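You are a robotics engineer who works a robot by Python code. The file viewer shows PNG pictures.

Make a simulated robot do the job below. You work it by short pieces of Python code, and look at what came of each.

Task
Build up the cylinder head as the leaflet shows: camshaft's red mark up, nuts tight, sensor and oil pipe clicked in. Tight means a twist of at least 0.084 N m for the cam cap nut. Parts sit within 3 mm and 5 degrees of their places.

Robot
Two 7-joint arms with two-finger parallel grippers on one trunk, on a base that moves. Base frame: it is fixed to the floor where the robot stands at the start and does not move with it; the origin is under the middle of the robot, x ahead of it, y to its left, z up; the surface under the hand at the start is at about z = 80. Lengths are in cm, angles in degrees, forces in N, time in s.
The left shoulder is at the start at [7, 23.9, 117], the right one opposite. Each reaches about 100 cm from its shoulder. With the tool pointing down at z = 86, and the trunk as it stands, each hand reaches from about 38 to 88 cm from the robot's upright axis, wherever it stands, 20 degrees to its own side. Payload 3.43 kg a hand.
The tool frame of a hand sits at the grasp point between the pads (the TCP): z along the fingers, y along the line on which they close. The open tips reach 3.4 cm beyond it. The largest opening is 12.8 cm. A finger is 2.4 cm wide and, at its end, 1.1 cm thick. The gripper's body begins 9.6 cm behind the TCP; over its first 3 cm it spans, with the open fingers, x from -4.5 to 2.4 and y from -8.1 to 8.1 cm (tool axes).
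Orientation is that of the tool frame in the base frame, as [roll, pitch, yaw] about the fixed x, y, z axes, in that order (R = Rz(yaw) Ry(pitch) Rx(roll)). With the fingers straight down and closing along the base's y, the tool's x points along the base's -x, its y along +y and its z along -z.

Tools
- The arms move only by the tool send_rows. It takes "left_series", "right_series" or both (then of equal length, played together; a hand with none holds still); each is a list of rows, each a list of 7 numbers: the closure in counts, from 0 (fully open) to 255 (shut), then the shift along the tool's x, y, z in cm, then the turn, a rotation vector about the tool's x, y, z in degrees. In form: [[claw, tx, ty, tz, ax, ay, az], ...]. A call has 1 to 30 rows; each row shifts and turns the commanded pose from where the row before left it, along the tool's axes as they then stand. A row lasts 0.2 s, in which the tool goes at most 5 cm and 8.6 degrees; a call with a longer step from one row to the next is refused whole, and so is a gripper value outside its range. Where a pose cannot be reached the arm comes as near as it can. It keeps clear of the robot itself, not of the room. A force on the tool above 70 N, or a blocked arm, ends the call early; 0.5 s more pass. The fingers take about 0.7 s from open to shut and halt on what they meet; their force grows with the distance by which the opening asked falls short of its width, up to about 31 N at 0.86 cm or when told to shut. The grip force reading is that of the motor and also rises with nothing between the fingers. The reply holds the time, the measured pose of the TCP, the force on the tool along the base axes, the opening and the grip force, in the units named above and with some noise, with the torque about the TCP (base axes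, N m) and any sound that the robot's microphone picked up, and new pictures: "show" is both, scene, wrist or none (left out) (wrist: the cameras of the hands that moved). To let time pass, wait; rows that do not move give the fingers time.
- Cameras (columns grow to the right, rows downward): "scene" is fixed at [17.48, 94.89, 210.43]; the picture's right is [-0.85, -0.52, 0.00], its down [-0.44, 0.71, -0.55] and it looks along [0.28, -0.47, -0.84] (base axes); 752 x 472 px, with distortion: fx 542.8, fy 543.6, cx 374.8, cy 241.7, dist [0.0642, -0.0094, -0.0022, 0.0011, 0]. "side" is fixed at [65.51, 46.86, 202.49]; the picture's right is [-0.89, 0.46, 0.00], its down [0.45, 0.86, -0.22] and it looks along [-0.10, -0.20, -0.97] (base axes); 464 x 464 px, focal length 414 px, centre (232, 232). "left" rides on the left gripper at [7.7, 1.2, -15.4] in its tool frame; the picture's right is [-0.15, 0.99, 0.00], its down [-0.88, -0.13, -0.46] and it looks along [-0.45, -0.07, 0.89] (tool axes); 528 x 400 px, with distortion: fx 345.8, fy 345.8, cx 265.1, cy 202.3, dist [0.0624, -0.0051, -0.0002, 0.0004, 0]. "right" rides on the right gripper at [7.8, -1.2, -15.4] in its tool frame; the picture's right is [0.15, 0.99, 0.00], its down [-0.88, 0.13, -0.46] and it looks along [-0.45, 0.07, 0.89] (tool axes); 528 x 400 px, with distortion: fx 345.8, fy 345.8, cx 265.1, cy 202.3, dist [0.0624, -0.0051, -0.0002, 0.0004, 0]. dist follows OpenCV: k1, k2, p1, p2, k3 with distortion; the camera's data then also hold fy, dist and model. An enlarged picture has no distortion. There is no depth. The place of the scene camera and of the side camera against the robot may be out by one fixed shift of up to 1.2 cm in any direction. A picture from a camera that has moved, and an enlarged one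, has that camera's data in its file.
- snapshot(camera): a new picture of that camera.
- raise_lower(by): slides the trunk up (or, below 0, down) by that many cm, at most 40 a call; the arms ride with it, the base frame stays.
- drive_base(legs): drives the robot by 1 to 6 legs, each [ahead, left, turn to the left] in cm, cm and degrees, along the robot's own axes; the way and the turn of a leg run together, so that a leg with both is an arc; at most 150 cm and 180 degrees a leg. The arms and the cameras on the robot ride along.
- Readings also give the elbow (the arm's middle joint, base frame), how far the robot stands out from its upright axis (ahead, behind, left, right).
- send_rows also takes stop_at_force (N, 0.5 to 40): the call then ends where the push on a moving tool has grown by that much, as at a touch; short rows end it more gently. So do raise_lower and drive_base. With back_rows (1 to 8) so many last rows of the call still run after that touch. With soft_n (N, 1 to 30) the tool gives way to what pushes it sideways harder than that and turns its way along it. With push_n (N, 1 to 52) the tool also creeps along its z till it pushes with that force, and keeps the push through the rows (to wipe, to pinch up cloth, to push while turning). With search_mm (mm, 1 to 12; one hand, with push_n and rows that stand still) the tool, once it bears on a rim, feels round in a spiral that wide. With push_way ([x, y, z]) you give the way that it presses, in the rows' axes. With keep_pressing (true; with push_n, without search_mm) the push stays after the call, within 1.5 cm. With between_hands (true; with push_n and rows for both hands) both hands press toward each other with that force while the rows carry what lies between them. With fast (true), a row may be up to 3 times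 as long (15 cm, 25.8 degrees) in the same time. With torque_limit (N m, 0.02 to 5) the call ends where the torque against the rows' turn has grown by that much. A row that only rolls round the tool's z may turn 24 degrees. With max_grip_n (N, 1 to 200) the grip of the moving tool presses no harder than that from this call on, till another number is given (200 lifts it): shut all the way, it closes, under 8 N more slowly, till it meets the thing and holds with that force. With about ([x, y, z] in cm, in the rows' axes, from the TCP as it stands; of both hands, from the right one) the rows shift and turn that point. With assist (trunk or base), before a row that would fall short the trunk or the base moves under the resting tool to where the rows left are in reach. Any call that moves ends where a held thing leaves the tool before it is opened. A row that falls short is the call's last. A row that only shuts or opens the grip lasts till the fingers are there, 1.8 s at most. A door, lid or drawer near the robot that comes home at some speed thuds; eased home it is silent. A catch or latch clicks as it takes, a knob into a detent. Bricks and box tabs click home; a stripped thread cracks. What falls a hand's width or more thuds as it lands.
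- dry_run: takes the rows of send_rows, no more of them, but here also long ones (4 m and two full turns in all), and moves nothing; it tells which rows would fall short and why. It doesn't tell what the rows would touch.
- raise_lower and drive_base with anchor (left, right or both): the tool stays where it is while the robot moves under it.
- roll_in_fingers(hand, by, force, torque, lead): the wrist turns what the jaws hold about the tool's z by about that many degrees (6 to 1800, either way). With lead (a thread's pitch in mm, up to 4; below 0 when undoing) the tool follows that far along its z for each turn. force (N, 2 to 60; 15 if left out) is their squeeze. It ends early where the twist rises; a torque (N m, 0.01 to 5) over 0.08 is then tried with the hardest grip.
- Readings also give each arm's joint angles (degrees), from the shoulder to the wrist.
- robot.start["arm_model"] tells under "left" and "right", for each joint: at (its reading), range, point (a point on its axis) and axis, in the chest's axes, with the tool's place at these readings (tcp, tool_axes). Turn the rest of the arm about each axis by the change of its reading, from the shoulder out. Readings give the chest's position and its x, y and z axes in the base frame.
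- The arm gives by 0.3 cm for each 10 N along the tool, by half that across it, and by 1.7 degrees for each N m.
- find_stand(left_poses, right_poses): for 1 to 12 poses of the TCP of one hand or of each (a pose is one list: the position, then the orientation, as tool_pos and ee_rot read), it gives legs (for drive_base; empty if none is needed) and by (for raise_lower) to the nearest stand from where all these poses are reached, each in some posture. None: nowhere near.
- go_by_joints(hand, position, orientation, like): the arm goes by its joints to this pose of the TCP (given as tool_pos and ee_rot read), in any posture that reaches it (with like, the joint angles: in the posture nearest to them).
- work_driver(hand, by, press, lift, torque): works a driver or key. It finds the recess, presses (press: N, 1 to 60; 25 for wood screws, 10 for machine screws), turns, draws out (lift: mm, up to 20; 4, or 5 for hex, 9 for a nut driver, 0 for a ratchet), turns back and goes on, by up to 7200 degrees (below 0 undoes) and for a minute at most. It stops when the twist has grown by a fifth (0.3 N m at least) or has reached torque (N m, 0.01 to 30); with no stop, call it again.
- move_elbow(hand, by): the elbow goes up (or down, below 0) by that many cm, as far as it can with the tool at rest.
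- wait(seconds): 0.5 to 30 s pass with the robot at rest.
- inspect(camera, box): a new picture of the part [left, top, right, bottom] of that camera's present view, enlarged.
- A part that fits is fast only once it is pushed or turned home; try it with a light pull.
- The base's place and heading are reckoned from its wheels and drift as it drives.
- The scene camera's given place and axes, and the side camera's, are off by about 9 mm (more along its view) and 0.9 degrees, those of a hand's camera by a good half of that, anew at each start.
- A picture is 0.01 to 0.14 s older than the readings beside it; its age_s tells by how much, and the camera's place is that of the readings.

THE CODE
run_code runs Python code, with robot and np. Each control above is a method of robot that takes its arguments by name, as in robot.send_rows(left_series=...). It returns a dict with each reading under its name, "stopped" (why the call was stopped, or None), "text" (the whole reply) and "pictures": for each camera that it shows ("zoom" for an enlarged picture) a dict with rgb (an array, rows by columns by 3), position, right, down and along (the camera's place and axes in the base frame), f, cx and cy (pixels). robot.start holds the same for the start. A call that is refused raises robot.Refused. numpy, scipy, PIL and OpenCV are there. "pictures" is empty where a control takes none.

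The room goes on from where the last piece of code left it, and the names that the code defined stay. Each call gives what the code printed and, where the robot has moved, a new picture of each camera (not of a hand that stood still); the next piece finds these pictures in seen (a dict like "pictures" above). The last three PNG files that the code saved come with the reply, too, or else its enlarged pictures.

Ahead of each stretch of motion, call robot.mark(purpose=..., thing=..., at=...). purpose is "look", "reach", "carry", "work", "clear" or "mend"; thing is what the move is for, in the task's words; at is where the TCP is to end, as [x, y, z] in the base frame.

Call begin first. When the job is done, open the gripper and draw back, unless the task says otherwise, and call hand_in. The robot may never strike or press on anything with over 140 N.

Request:
begin()

```text
The code runs in /workdir/runs/start0.
t: 0.0
left_tool_pos: [56.41, 41.74, 123.02]
left_ee_rot: [179.9, -0.1, -179.9]
left_ft_force: [0.4, 0.3, 0.0]
left_wrist_torque: [-0.02, 0.02, -0.03]
left_grip_width: 12.8
left_finger_force: 0.0
left_joint angles: [-26.2, 136.6, 33.6, 88.1, 130.6, -89.6, 22.3]
left_elbow: [23.86, 52.07, 144.83]
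right_tool_pos: [43.92, -5.21, 120.07]
right_ee_rot: [-180.0, -0.1, -179.9]
right_ft_force: [0.4, 0.0, -0.7]
right_wrist_torque: [-0.02, -0.01, -0.03]
right_grip_width: 12.8
right_finger_force: 0.0
right_joint angles: [103.7, 18.9, -60.6, 111.7, -63.3, 115.0, -77.8]
right_elbow: [47.03, -34.95, 128.64]
trunk travel left (down, up): [-65.0, 29.0]
robot x, y, heading: [-0.21, -0.17, -0.0]
stands out: [61.4, 29.9, 60.8, 42.6]
chest position: [0.44, 0.16, 117.02]
chest axes: [[1.0, 0.0, -0.0038], [0.0, 1.0, -0.0012], [0.0038, 0.0012, 1.0]]
at 0 s; pictures: scene, right, left, side
```

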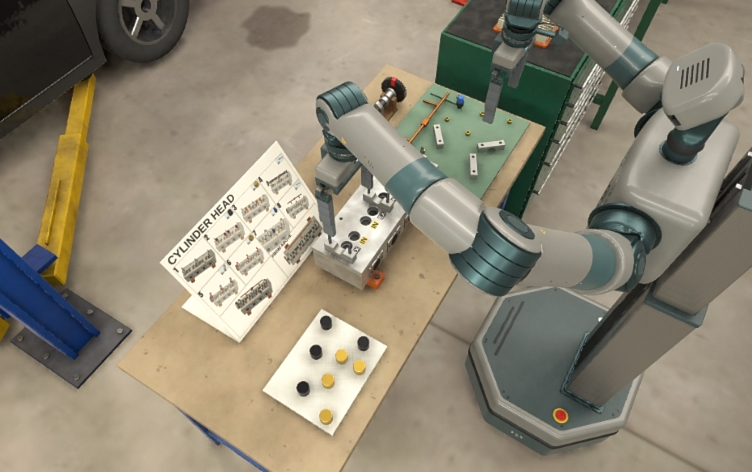

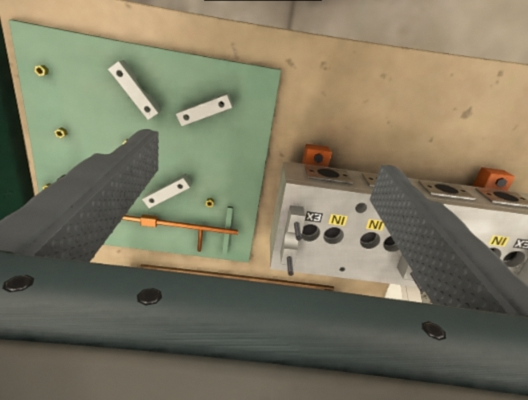

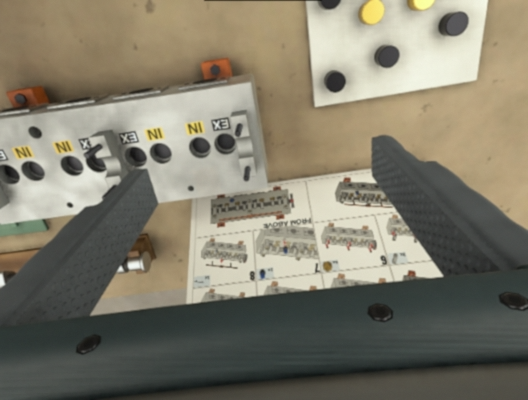

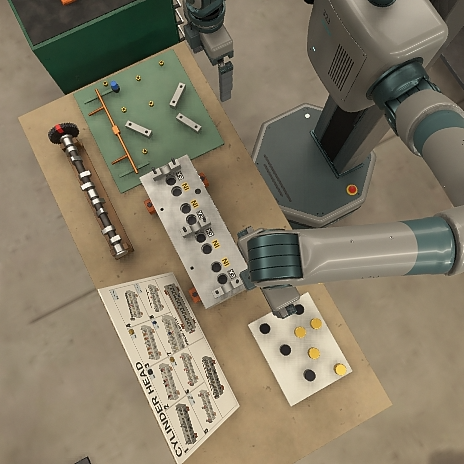

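```python
from PIL import Image
import os
print(robot.start.keys())
print(robot.start['arm_model'])
for k,v in robot.start['pictures'].items():
    print(k,{a:b for a,b in v.items() if a!='rgb'})
r=robot.inspect(camera='scene',box=[150,130,330,350])
print(r['text'])
print({a:b for a,b in r['pictures']['zoom'].items() if a!='rgb'}, r['pictures']['zoom']['rgb'].shape)
```

```text
dict_keys(['stopped', 'text', 't', 'left_tool_pos', 'left_ee_rot', 'left_ft_force', 'left_wrist_torque', 'left_grip_width', 'left_finger_force', 'left_joint angles', 'left_elbow', 'right_tool_pos', 'right_ee_rot', 'right_ft_force', 'right_wrist_torque', 'right_grip_width', 'right_finger_force', 'right_joint angles', 'right_elbow', 'trunk travel left (down, up)', 'robot x, y, heading', 'stands out', 'chest position', 'chest axes', 'pictures', 'arm_model'])
{'left': {'at': [-26.19, 136.58, 33.64, 88.07, 130.62, -89.6, 22.33], 'range': [[-66.0, 170.0], [-23.0, 147.0], [-147.0, 147.0], [2.0, 144.0], [-164.0, 164.0], [-115.0, 115.0], [-172.0, 172.0]], 'point': [[6.56, 16.19, 0.08], [6.56, 23.81, 0.09], [10.65, 32.63, 8.49], [23.17, 51.91, 28.02], [34.08, 50.11, 30.15], [55.26, 41.43, 30.13], [55.3, 41.44, 24.63]], 'axis': [[0.0, -1.0, -0.0012], [0.899, 0.0005, -0.4379], [-0.3181, -0.6865, -0.6538], [0.2474, 0.6056, -0.7563], [-0.9254, 0.379, 0.0008], [-0.379, -0.9254, -0.0041], [-0.0073, -0.0015, 1.0]], 'slides': [False, False, False, False, False, False, False], 'tcp': [55.43, 41.47, 6.53], 'tool_axes': [[-1.0, -0.001, -0.0073], [-0.001, 1.0, 0.0015], [0.0073, 0.0015, -1.0]]}, 'right': {'at': [103.68, 18.91, -60.58, 111.69, -63.34, 115.05, -77.79], 'range': [[-66.0, 170.0], [-23.0, 147.0], [-147.0, 147.0], [2.0, 144.0], [-164.0, 164.0], [-115.0, 115.0], [-172.0, 172.0]], 'point': [[6.56, -16.46, 0.04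], [6.56, -24.08, 0.03], [18.36, -28.25, 2.95], [46.41, -35.29, 11.53], [47.29, -25.75, 17.44], [42.84, -5.49, 27.12], [42.88, -5.48, 21.62]], 'axis': [[0.0, -1.0, -0.0012], [0.2402, 0.0011, -0.9707], [0.9183, -0.3244, 0.2268], [-0.3637, -0.4656, 0.8068], [-0.1943, 0.885, 0.4232], [-0.9774, -0.2115, -0.0066], [0.0065, 0.0012, -1.0]], 'slides': [False, False, False, False, False, False, False], 'tcp': [42.99, -5.46, 3.52], 'tool_axes': [[-1.0, 0.0, -0.0065], [-0.0001, 1.0, 0.0012], [0.0065, 0.0012, -1.0]]}}
scene {'position': array([ 17.48,  94.89, 210.43]), 'right': array([-0.8531, -0.5217,  0.    ]), 'down': array([-0.4371,  0.7147, -0.546 ]), 'along': array([ 0.2849, -0.4658, -0.8378]), 'f': 542.8, 'cx': 374.8, 'cy': 241.7, 'fy': 543.6, 'dist': array([ 0.0642, -0.0094, -0.0022,  0.0011,  0.    ]), 'model': 'radial', 'age_s': 0.036}
right {'position': array([ 36.16,  -6.36, 135.55]), 'right': array([-0.1467,  0.9892,  0.    ]), 'down': array([0.8808, 0.1306, 0.4552]), 'along': array([ 0.4503,  0.0668, -0.8904]), 'f': 345.8, 'cx': 265.1, 'cy': 202.3, 'fy': 345.8, 'dist': array([ 0.0624, -0.0051, -0.0002,  0.0004,  0.    ]), 'model': 'radial', 'age_s': 0.026}
left {'position': array([ 48.68,  42.9 , 138.33]), 'right': array([ 1.445e-01,  9.895e-01, -7.000e-04]), 'down': array([ 0.8806, -0.1282,  0.4561]), 'along': array([ 0.4512, -0.0666, -0.8899]), 'f': 345.8, 'cx': 265.1, 'cy': 202.3, 'fy': 345.8, 'dist': array([ 0.0624, -0.0051, -0.0002,  0.0004,  0.    ]), 'model': 'radial', 'age_s': 0.038}
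side {'position': array([ 65.51,  46.86, 202.49]), 'right': array([-0.8862,  0.4634,  0.    ]), 'down': array([ 0.4517,  0.8639, -0.2228]), 'along': array([-0.1032, -0.1974, -0.9749]), 'f': 414.1, 'cx': 232.0, 'cy': 232.0, 'age_s': 0.033}
2.15 times; it has an f, cx and cy of its own
{'position': array([ 17.48,  94.89, 210.43]), 'right': array([-0.8531, -0.5217,  0.    ]), 'down': array([-0.4371,  0.7147, -0.546 ]), 'along': array([ 0.2849, -0.4658, -0.8378]), 'f': 1168.7, 'cx': 663.7, 'cy': 239.0, 'age_s': 0.036} (472, 752, 3)
at 0 s; pictures: 002_zoom.png
```

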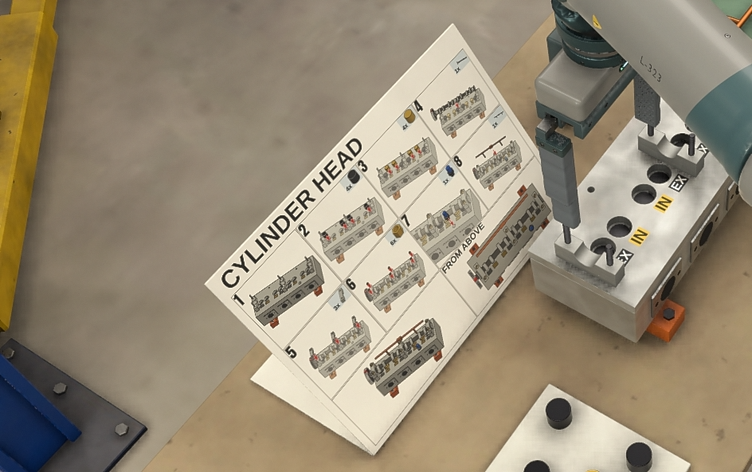

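```python
import cv2
def zoom(cam,box):
    r=robot.inspect(camera=cam,box=list(box)); return r['pictures']['zoom']
def save(a,name): Image.fromarray(a).save(name)
def mosaic(cam,box,s=6):
    # assemble sharp zoom
    pass
a=zoom('scene',[165,215,265,295]); b=zoom('scene',[225,155,325,235]); c=zoom('scene',[225,210,325,290])
print(a['f'],a['rgb'].shape)
```

```text
3211.9 (472, 752, 3)
at 0 s; pictures: 003_zoom.png, 004_zoom.png, 005_zoom.png
```

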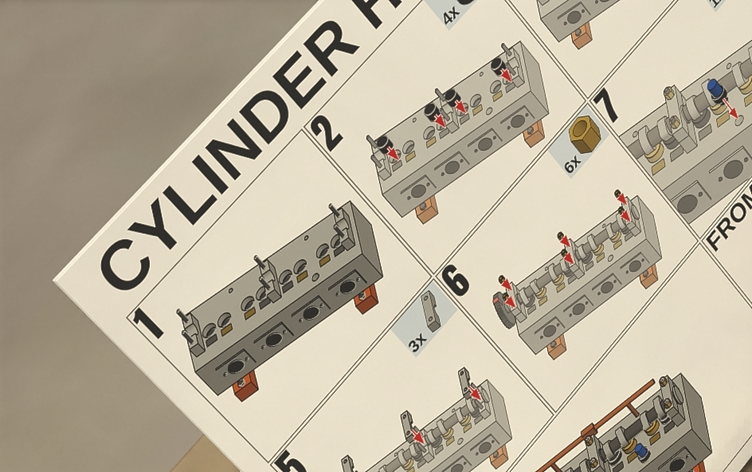

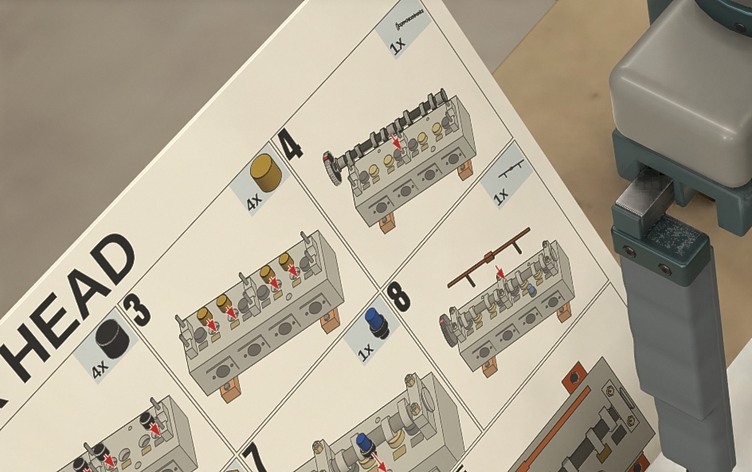

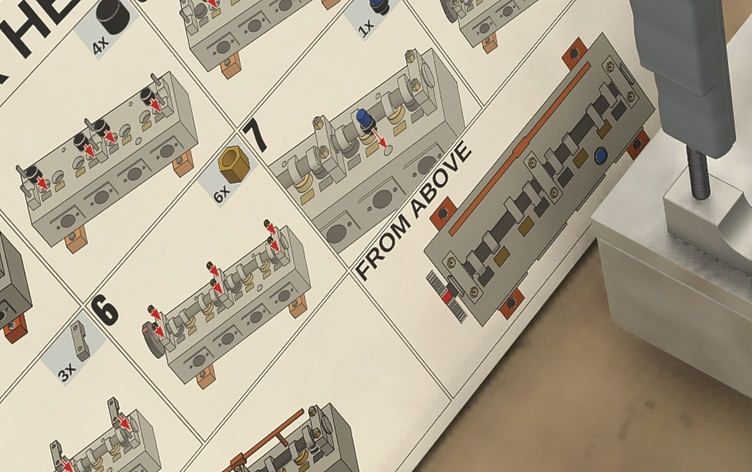

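```python
a=zoom('scene',[195,265,295,335]); b=zoom('side',[40,50,230,210]); c=zoom('side',[130,145,280,315])
```

```text
at 0 s; pictures: 006_zoom.png, 007_zoom.png, 008_zoom.png
```

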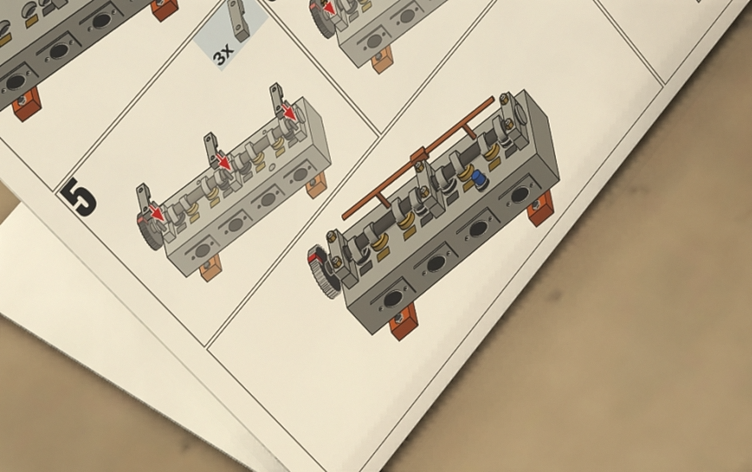

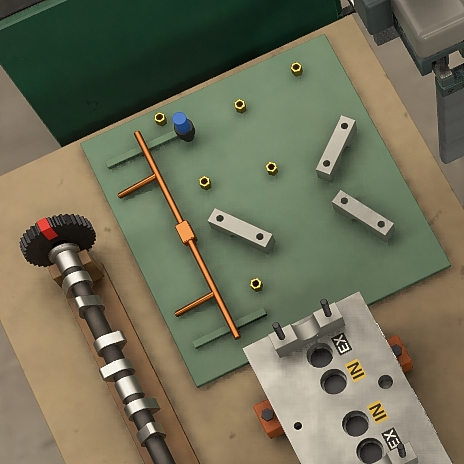

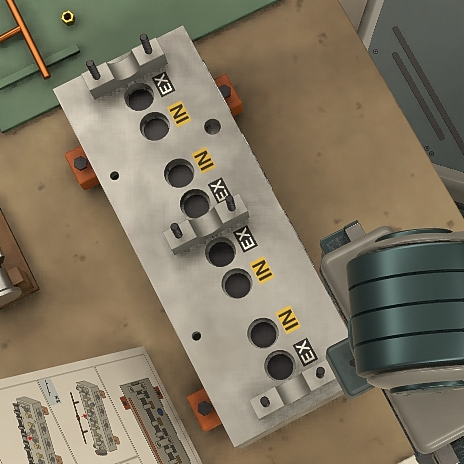

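```python
a=zoom('side',[240,285,365,410]); b=zoom('side',[40,110,150,270]); c=zoom('scene',[370,65,520,195])
```

```text
at 0 s; pictures: 009_zoom.png, 010_zoom.png, 011_zoom.png
```

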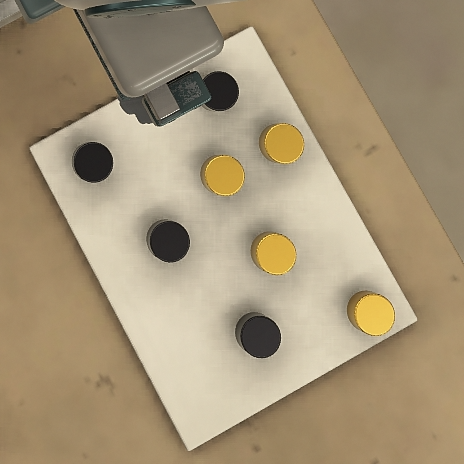

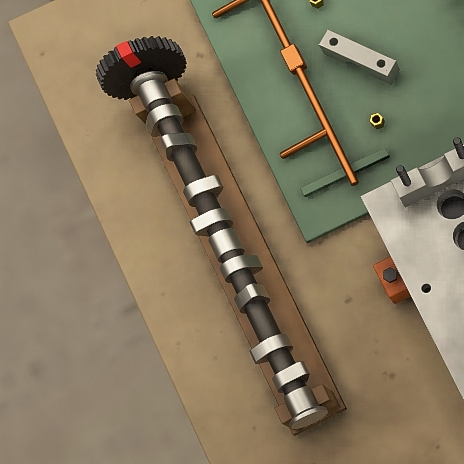

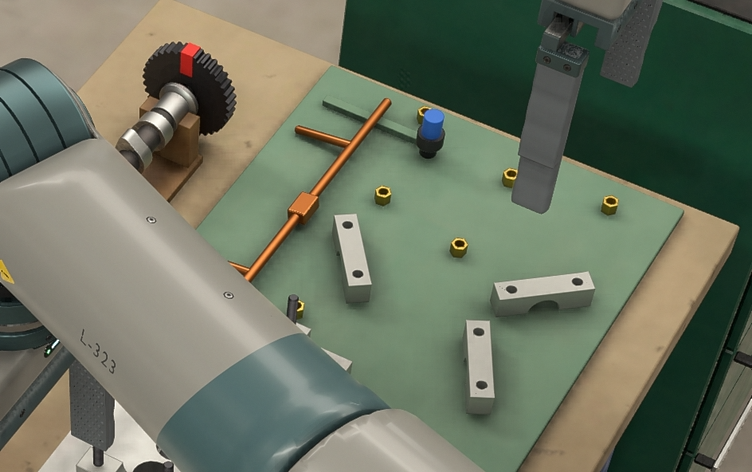

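```python
from scipy.spatial.transform import Rotation as Rot
def camR(p): return np.array([p['right'],p['down'],p['along']])
def orthoR(p):
    U,S,Vt=np.linalg.svd(camR(p)); return U@Vt
def proj(p,X):
    X=np.atleast_2d(np.array(X,float)); c=(X-p['position'])@camR(p).T
    x=c[:,0]/c[:,2]; y=c[:,1]/c[:,2]
    if 'dist' in p and p['dist'] is not None:
        k1,k2,p1,p2,k3=p['dist']; r2=x*x+y*y; f=1+k1*r2+k2*r2*r2+k3*r2**3
        x,y=x*f+2*p1*x*y+p2*(r2+2*x*x), y*f+p1*(r2+2*y*y)+2*p2*x*y
    return np.stack([x*p['f']+p['cx'],y*p.get('fy',p['f'])+p['cy']],1)
def ray(p,uv):
    uv=np.atleast_2d(np.array(uv,float))
    if 'dist' in p and p['dist'] is not None:
        K=np.array([[p['f'],0,p['cx']],[0,p.get('fy',p['f']),p['cy']],[0,0,1]])
        n=cv2.undistortPoints(uv.reshape(-1,1,2),K,np.array(p['dist'])).reshape(-1,2)
    else:
        n=(uv-[p['cx'],p['cy']])/p['f']
    d=np.c_[n,np.ones(len(n))]@camR(p)
    return d/np.linalg.norm(d,axis=1)[:,None]
def onz(p,uv,z):
    d=ray(p,uv); t=(z-p['position'][2])/d[:,2]
    return p['position']+d*t[:,None]
def tri(obs):
    A=np.zeros((3,3));b=np.zeros(3)
    for p,uv in obs:
        d=ray(p,uv)[0]; M=np.eye(3)-np.outer(d,d); A+=M; b+=M@p['position']
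    X=np.linalg.solve(A,b)
    err=[np.linalg.norm(np.cross(X-p['position'],ray(p,uv)[0])) for p,uv in obs]
    return X,err
S0=robot.start['pictures']
for k in S0: save(S0[k]['rgb'],f'/tmp/s0_{k}.png')
# leaflet corners in scene
corn=np.array([[159.5,263.5],[278.5,140.5],[333,225],[239.5,342.5]])
tiles=[]
for x in range(150,335,110):
    for y in range(135,345,70):
        tiles.append(zoom('scene',[x,y,x+120,y+76]))
W,H=1800,1280
sc=S0['scene']
d=ray(sc,corn); c=d@camR(sc).T; n=c[:,:2]/c[:,2:]
Hm=cv2.getPerspectiveTransform(np.float32([[0,0],[W,0],[W,H],[0,H]]),np.float32(n))
out=np.zeros((H,W,3),np.uint8)
for t in tiles:
    K=np.array([[t['f'],0,t['cx']],[0,t['f'],t['cy']],[0,0,1]])
    M=K@Hm
    w=cv2.warpPerspective(t['rgb'],M,(W,H),flags=cv2.WARP_INVERSE_MAP|cv2.INTER_CUBIC)
    m=np.zeros(t['rgb'].shape[:2],np.uint8); m[3:-3,3:-3]=255
    m=cv2.warpPerspective(m,M,(W,H),flags=cv2.WARP_INVERSE_MAP|cv2.INTER_NEAREST)>0
    out[m]=w[m]
save(out,'leaflet.png')
```

```text
at 0 s; pictures: s0_left.png, s0_side.png, leaflet.png
```

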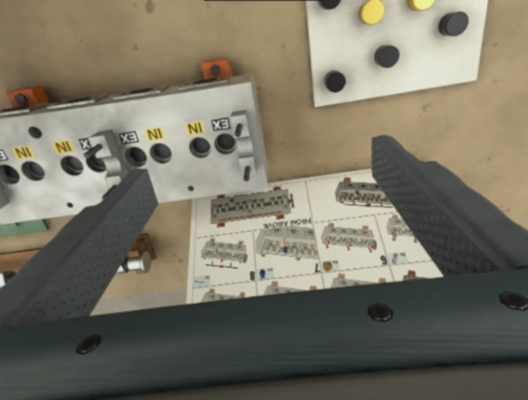

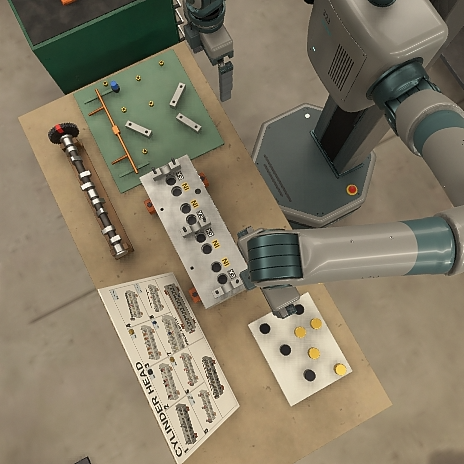

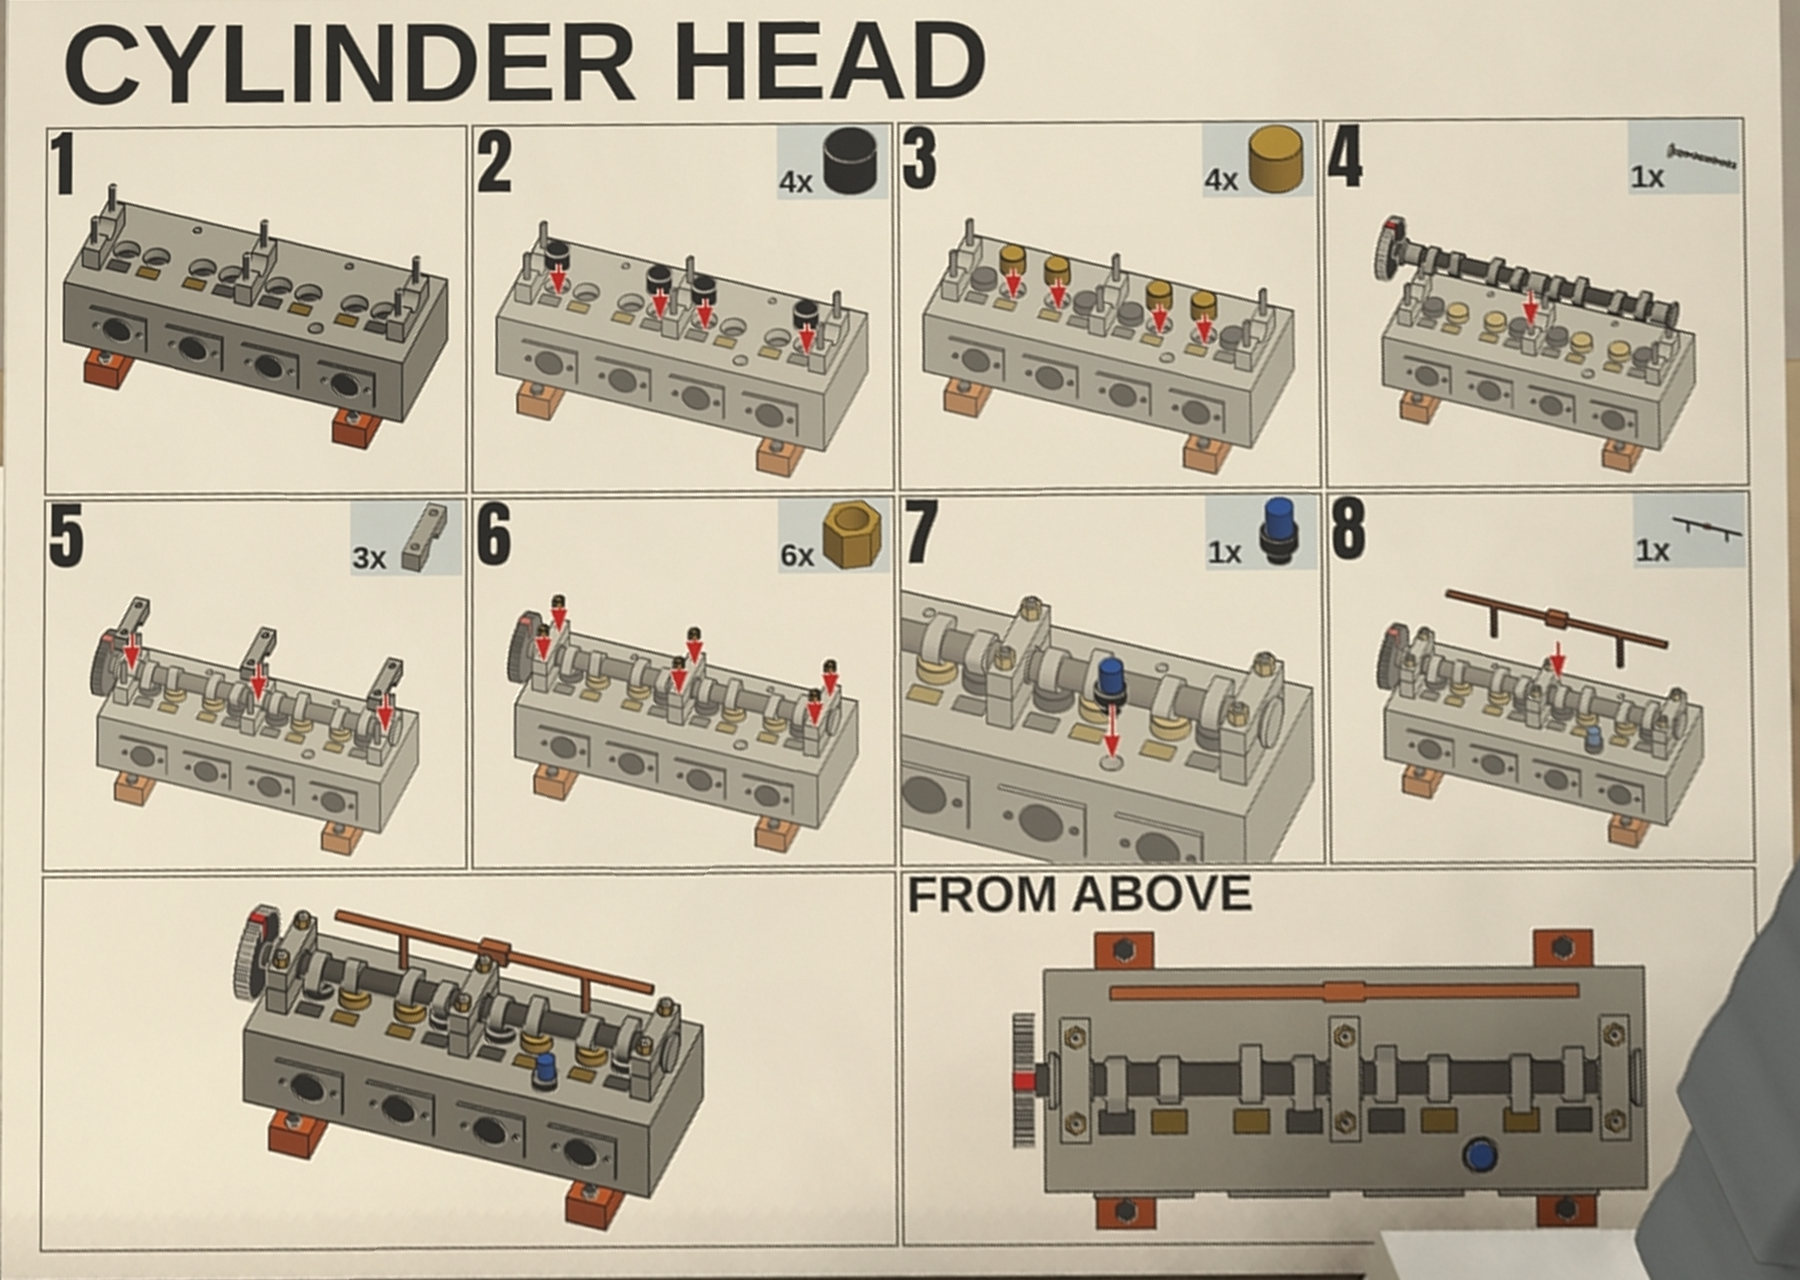

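```python
os.makedirs('/tmp/m',exist_ok=True)
def mosaic(cam,box,s=6.0):
    base=robot.snapshot(camera=cam)['pictures'][cam]
    H0,W0=base['rgb'].shape[:2]
    tw,th=W0/s,H0/s
    l,t,r,b=box
    nx=max(1,int(np.ceil((r-l-tw)/(tw*0.88)))+1); ny=max(1,int(np.ceil((b-t-th)/(th*0.88)))+1)
    xs=np.linspace(l,max(l,r-tw),nx); ys=np.linspace(t,max(t,b-th),ny)
    tiles=[]
    for x in xs:
        for y in ys:
            x=min(max(x,0),W0-tw); y=min(max(y,0),H0-th)
            tiles.append(zoom(cam,[x,y,x+tw,y+th]))
    f=base['f']*s
    ex=[]
    for z in tiles:
        h,w=z['rgb'].shape[:2]
        ex.append([(-z['cx'])/z['f']*f,(-z['cy'])/z['f']*f,(w-z['cx'])/z['f']*f,(h-z['cy'])/z['f']*f])
    ex=np.array(ex); x0,y0=np.floor(ex[:,:2].min(0)); x1,y1=np.ceil(ex[:,2:].max(0))
    W,H=int(x1-x0),int(y1-y0)
    acc=np.zeros((H,W,3),np.float32); wt=np.zeros((H,W),np.float32)
    for z in tiles:
        k=f/z['f']; M=np.float32([[k,0,-z['cx']*k-x0],[0,k,-z['cy']*k-y0]])
        h,w=z['rgb'].shape[:2]
        m=np.minimum.outer(np.minimum(np.arange(h),np.arange(h)[::-1]),np.minimum(np.arange(w),np.arange(w)[::-1])).astype(np.float32)
        m=np.clip(m-1,0,20)
        a=cv2.warpAffine(z['rgb'],M,(W,H),flags=cv2.INTER_CUBIC).astype(np.float32); mm=cv2.warpAffine(m,M,(W,H))
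        acc+=a*mm[...,None]; wt+=mm
    img=(acc/np.maximum(wt,1e-6)[...,None]).clip(0,255).astype(np.uint8)
    P={k:np.mean([z[k] for z in tiles],0) for k in ['position','right','down','along']}
    P.update(f=f,cx=-x0,cy=-y0,rgb=img,cam=cam)
    return P
def ortho(p,xr,yr,z,res=0.02,grid=None):
    # picture: up = +x, left = +y
    xs=np.arange(xr[1],xr[0],-res); ys=np.arange(yr[1],yr[0],-res)
    X,Y=np.meshgrid(xs,ys,indexing='ij')
    uv=proj(p,np.c_[X.ravel(),Y.ravel(),np.full(X.size,z)]).astype(np.float32).reshape(X.shape+(2,))
    im=cv2.remap(p['rgb'],uv[...,0],uv[...,1],cv2.INTER_CUBIC)
    if grid:
        for x in np.arange(np.ceil(xr[0]/grid)*grid,xr[1],grid):
            i=int(round((xr[1]-x)/res)); cv2.line(im,(0,i),(12,i),(255,0,0),1); cv2.putText(im,f'{x:g}',(14,i+4),0,0.4,(255,0,0),1)
        for y in np.arange(np.ceil(yr[0]/grid)*grid,yr[1],grid):
            j=int(round((yr[1]-y)/res)); cv2.line(im,(j,0),(j,12),(255,0,0),1); cv2.putText(im,f'{y:g}',(j-8,24),0,0.4,(255,0,0),1)
    return im
import time
t0=time.time()
Mside=mosaic('side',[30,40,370,420]); print(time.time()-t0)
Mscene=mosaic('scene',[255,60,550,440]); print(time.time()-t0)
print(Mside['rgb'].shape,Mscene['rgb'].shape)
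save(Mside['rgb'],'mside.png'); save(Mscene['rgb'],'mscene.png')
```

```text
11.923418521881104
24.39185070991516
(2282, 2042, 3) (2265, 1765, 3)
at 0 s; pictures: none, as the robot has not moved
```

View /workdir/runs/start0/mside.png

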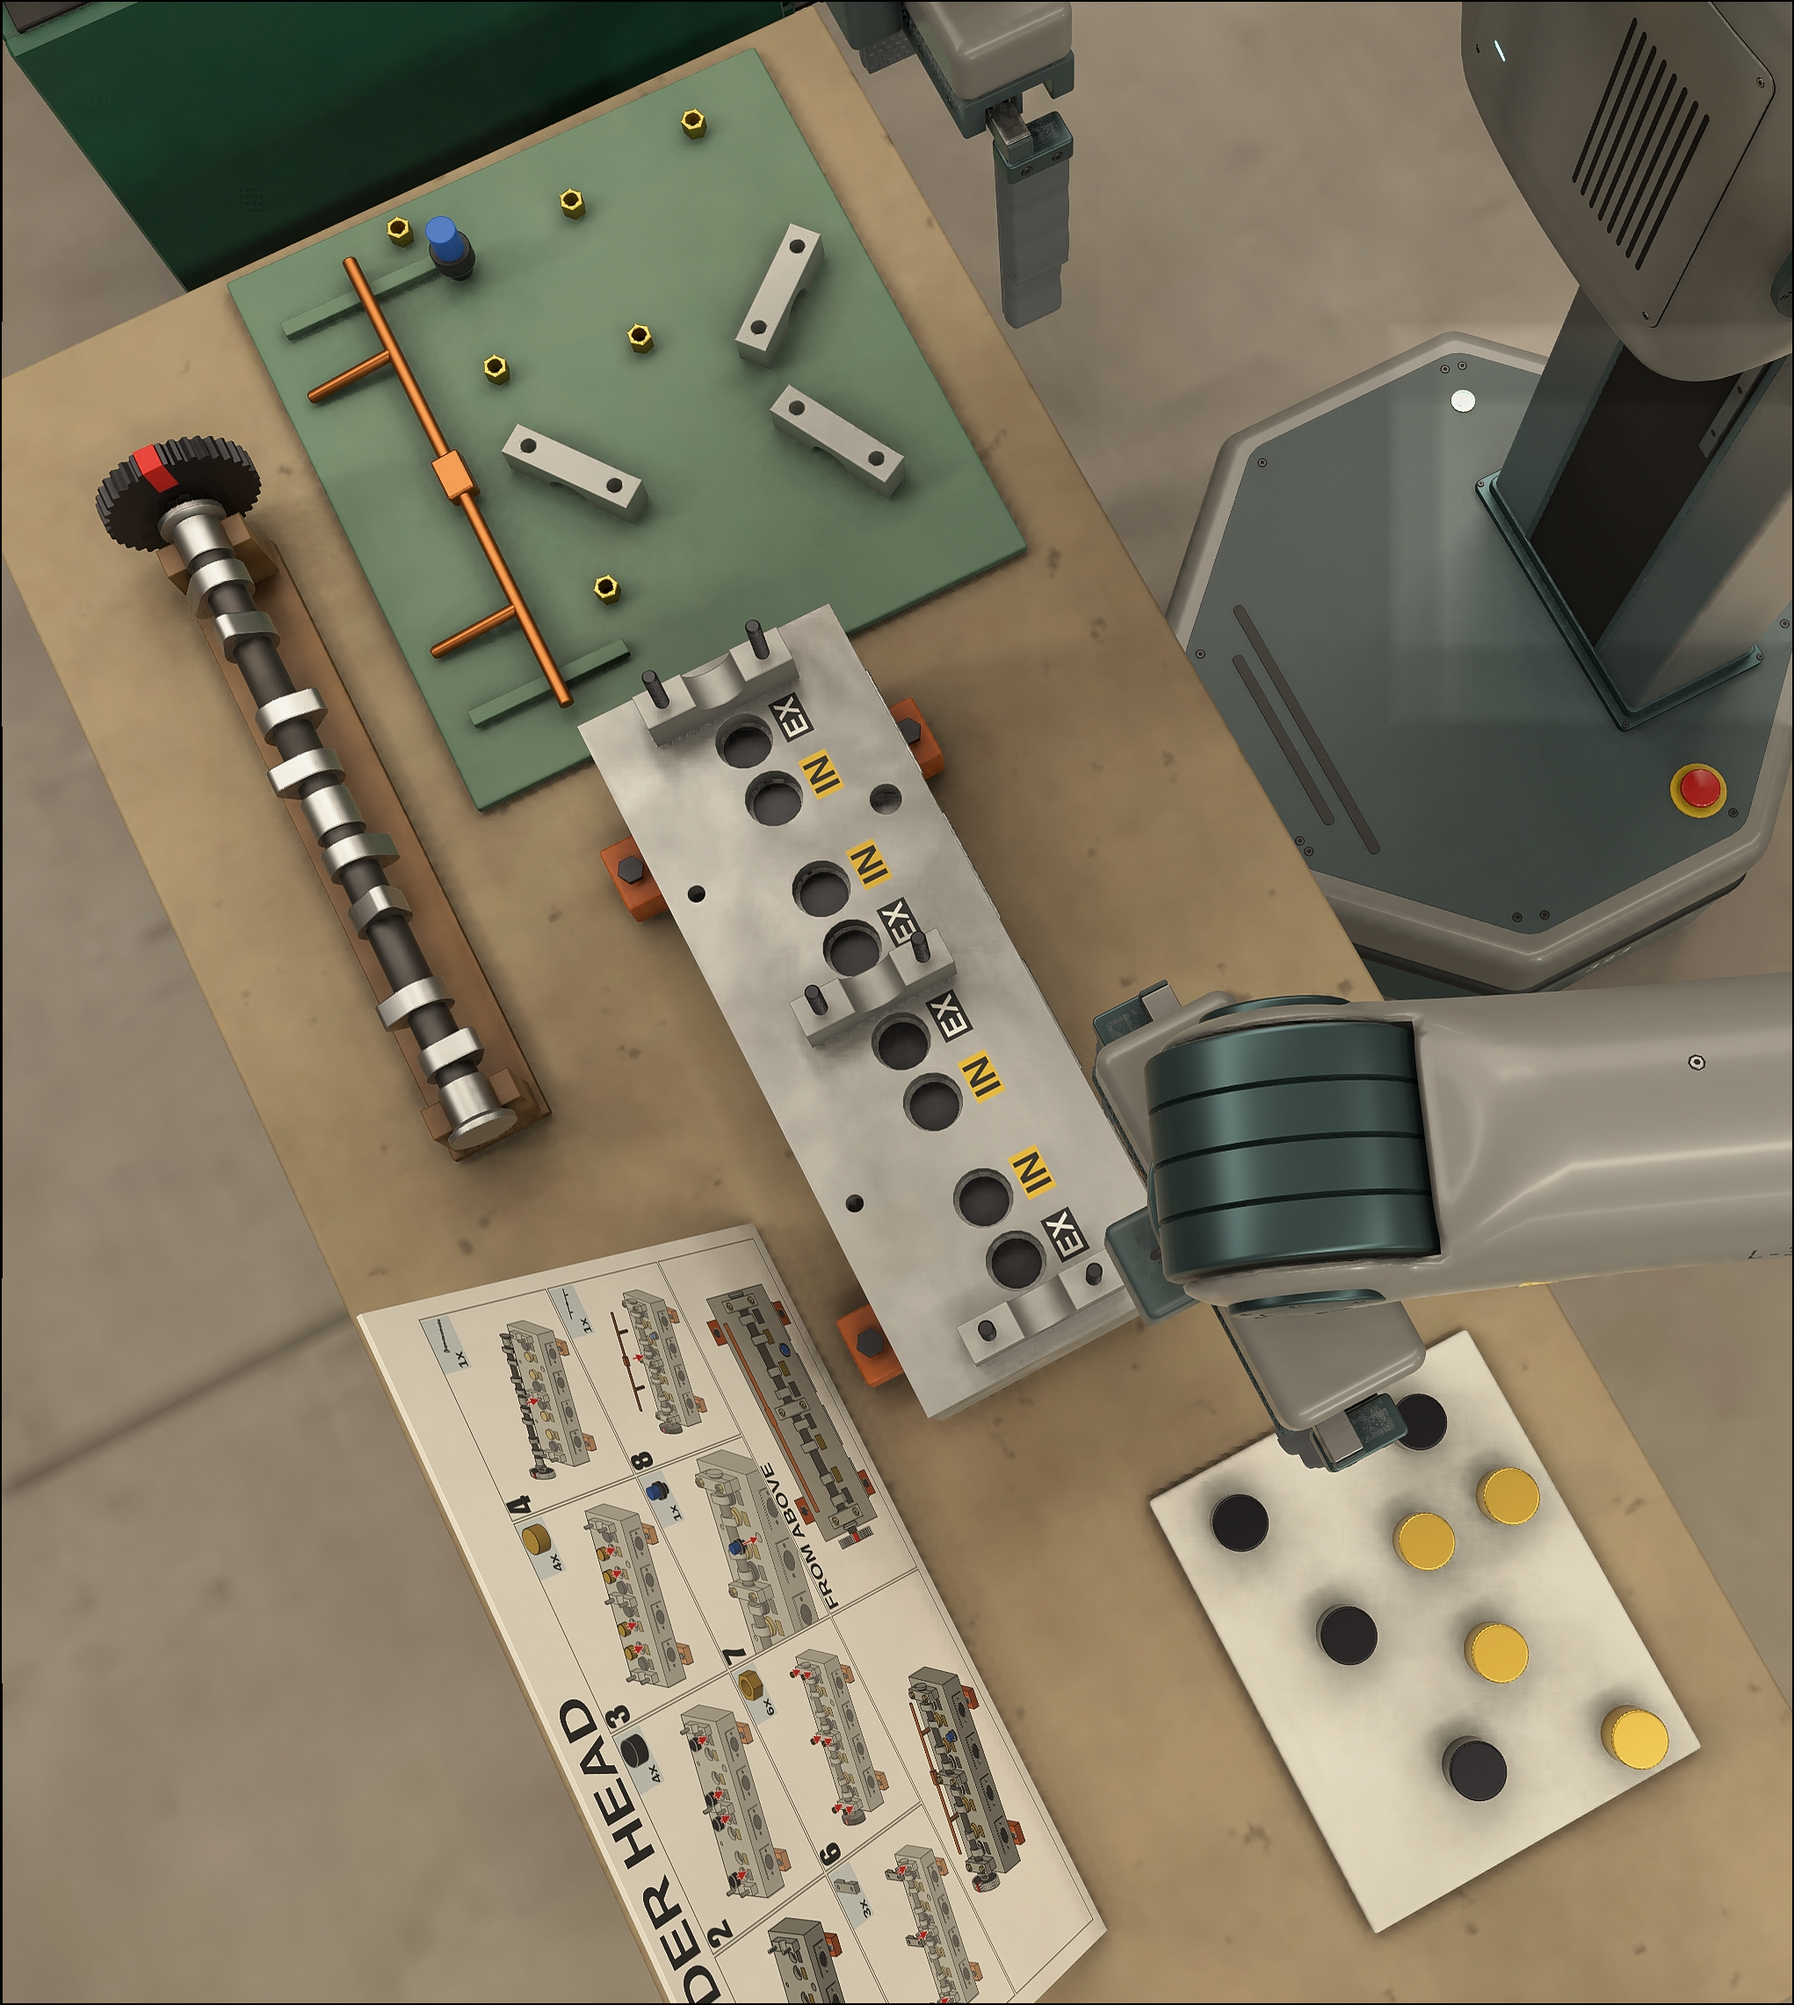

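View /workdir/runs/start0/mscene.png

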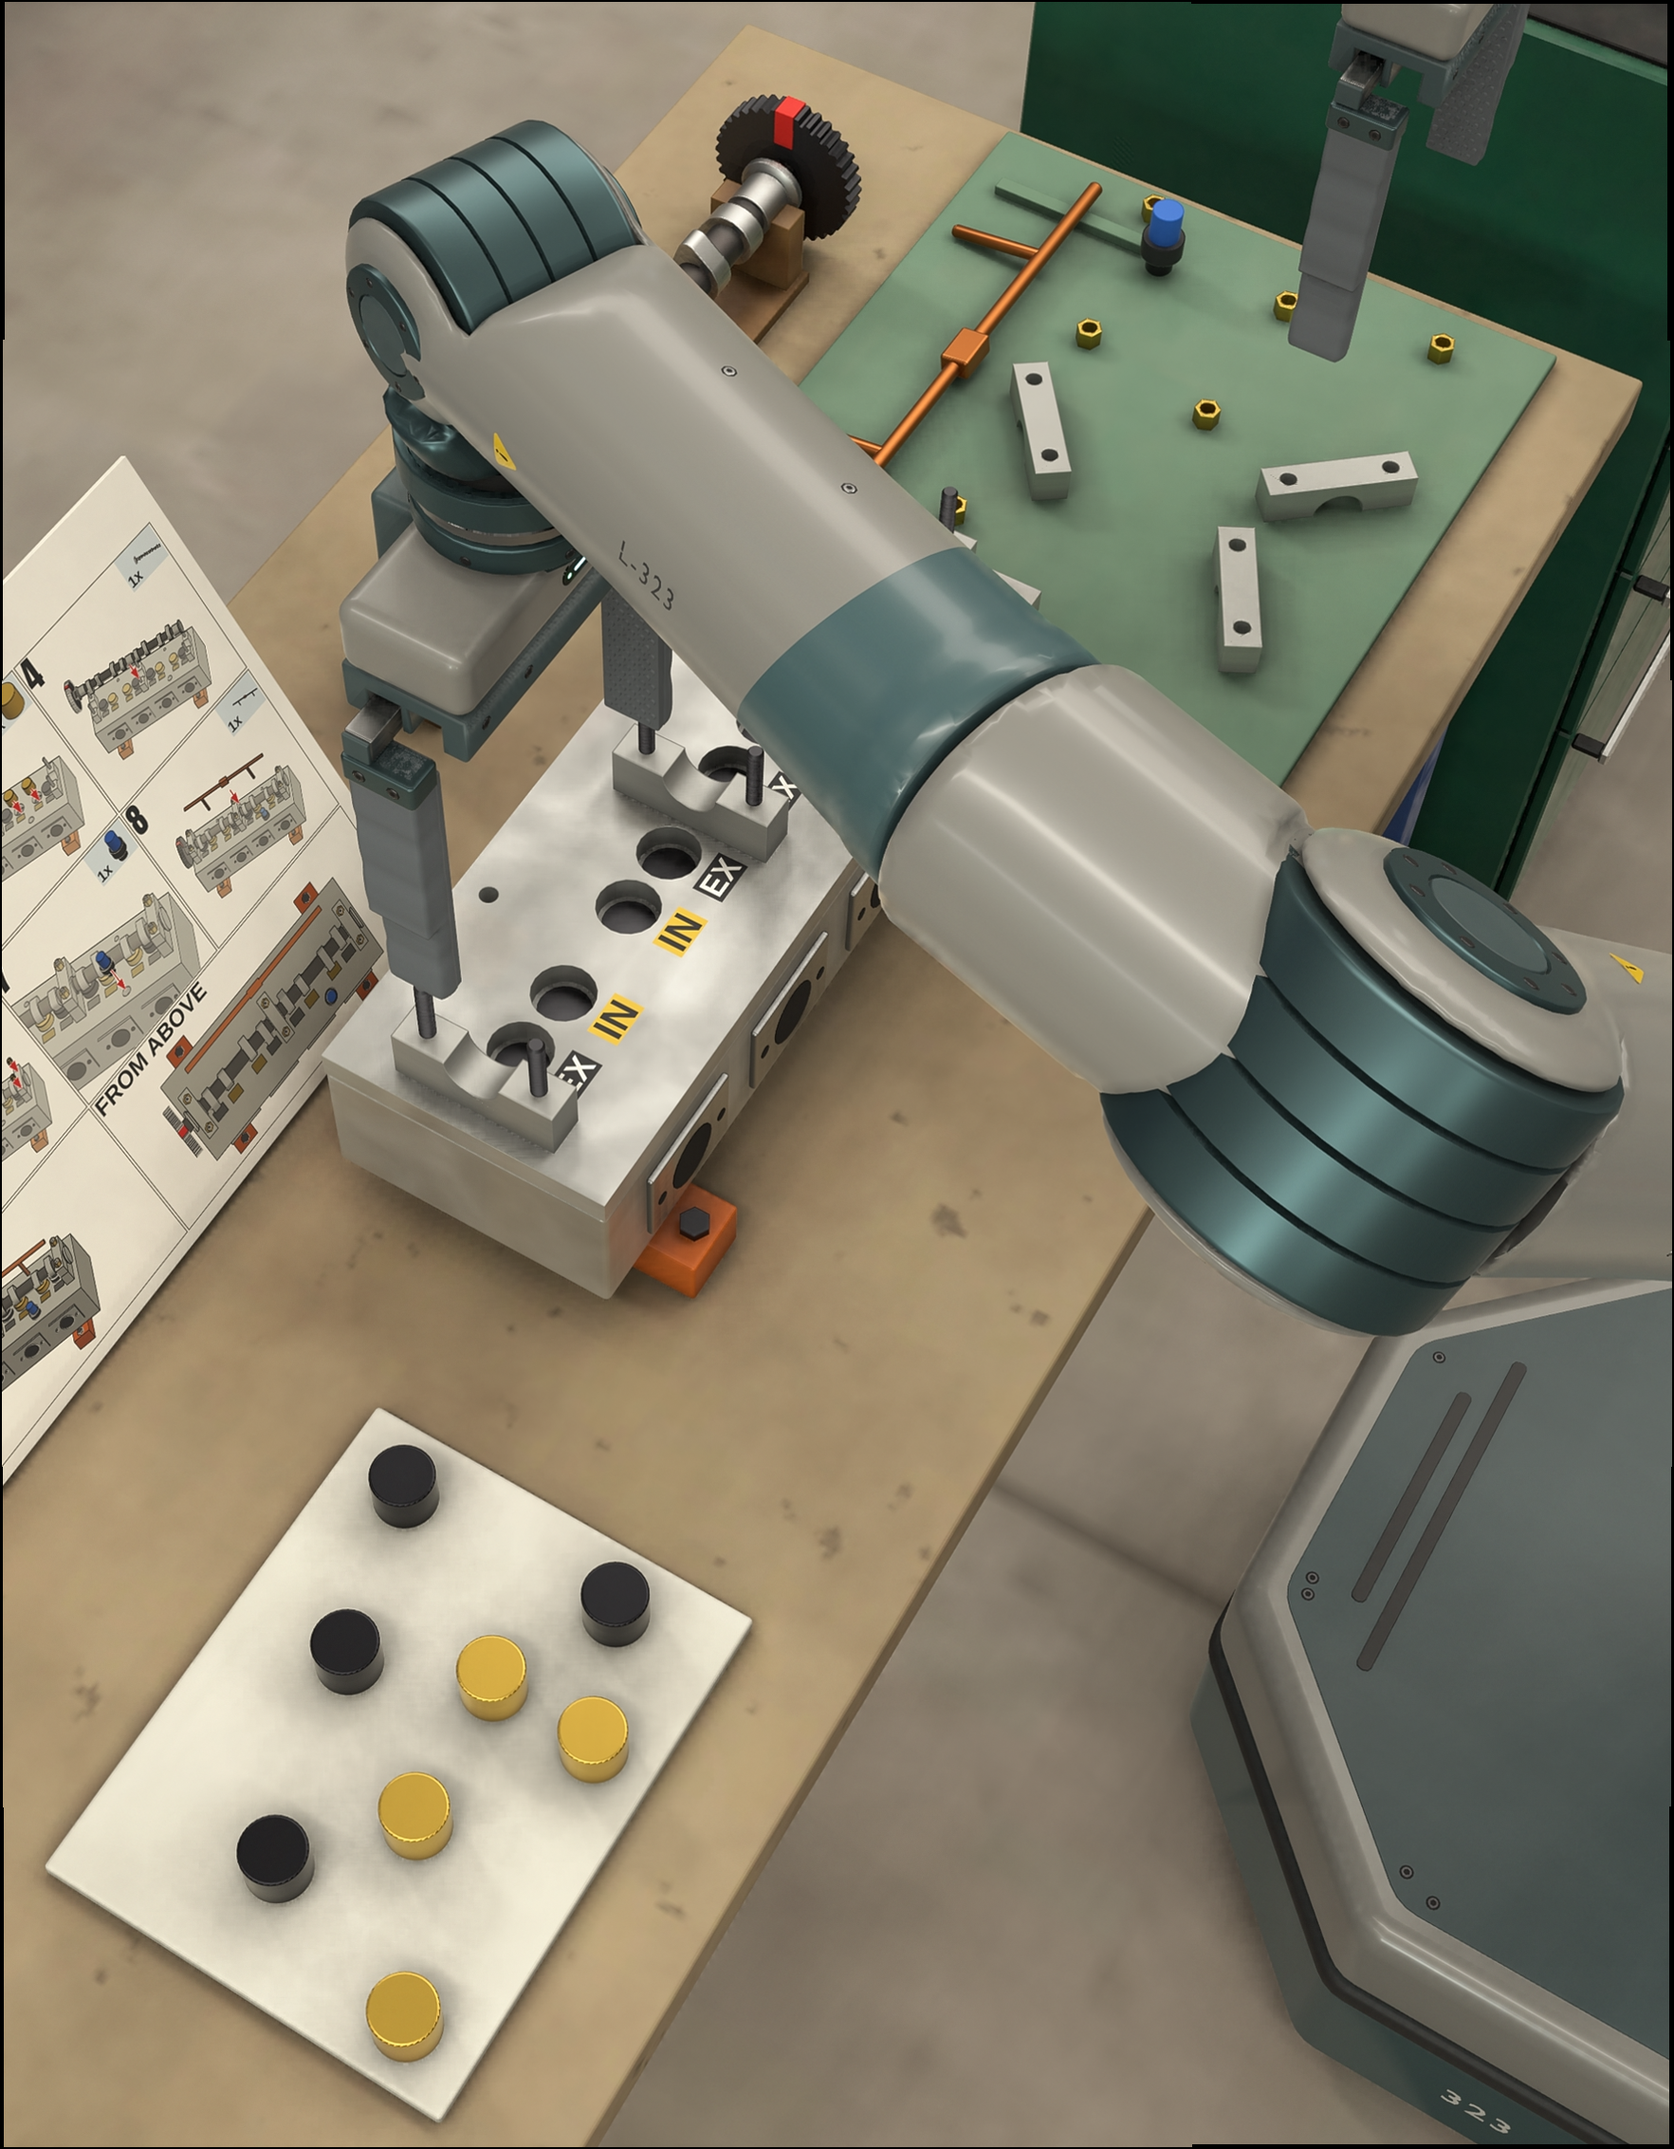

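```python
ML0=mosaic('left',[0,0,528,300],s=3.5); MR0=mosaic('right',[0,0,528,300],s=3.5)
print(ML0['rgb'].shape, MR0['rgb'].shape)
for m in (ML0,MR0): print({k:v for k,v in m.items() if k!='rgb'})
save(ML0['rgb'],'ml0.png'); save(MR0['rgb'],'mr0.png')
r=robot.snapshot(camera='left'); print(r.keys()); print(r['text'])
```

```text
(1034, 1811, 3) (1034, 1811, 3)
{'position': array([ 48.68,  42.9 , 138.33]), 'right': array([ 1.445e-01,  9.895e-01, -7.000e-04]), 'down': array([ 0.8806, -0.1282,  0.4561]), 'along': array([ 0.4512, -0.0666, -0.8899]), 'f': 1210.3, 'cx': np.float64(910.0), 'cy': np.float64(693.0), 'cam': 'left'}
{'position': array([ 36.16,  -6.36, 135.55]), 'right': array([-0.1467,  0.9892,  0.    ]), 'down': array([0.8808, 0.1306, 0.4552]), 'along': array([ 0.4503,  0.0668, -0.8904]), 'f': 1210.3, 'cx': np.float64(910.0), 'cy': np.float64(693.0), 'cam': 'right'}
dict_keys(['stopped', 'text', 'taken', 'pictures'])
taken
at 0 s; pictures: ml0.png, mr0.png
```

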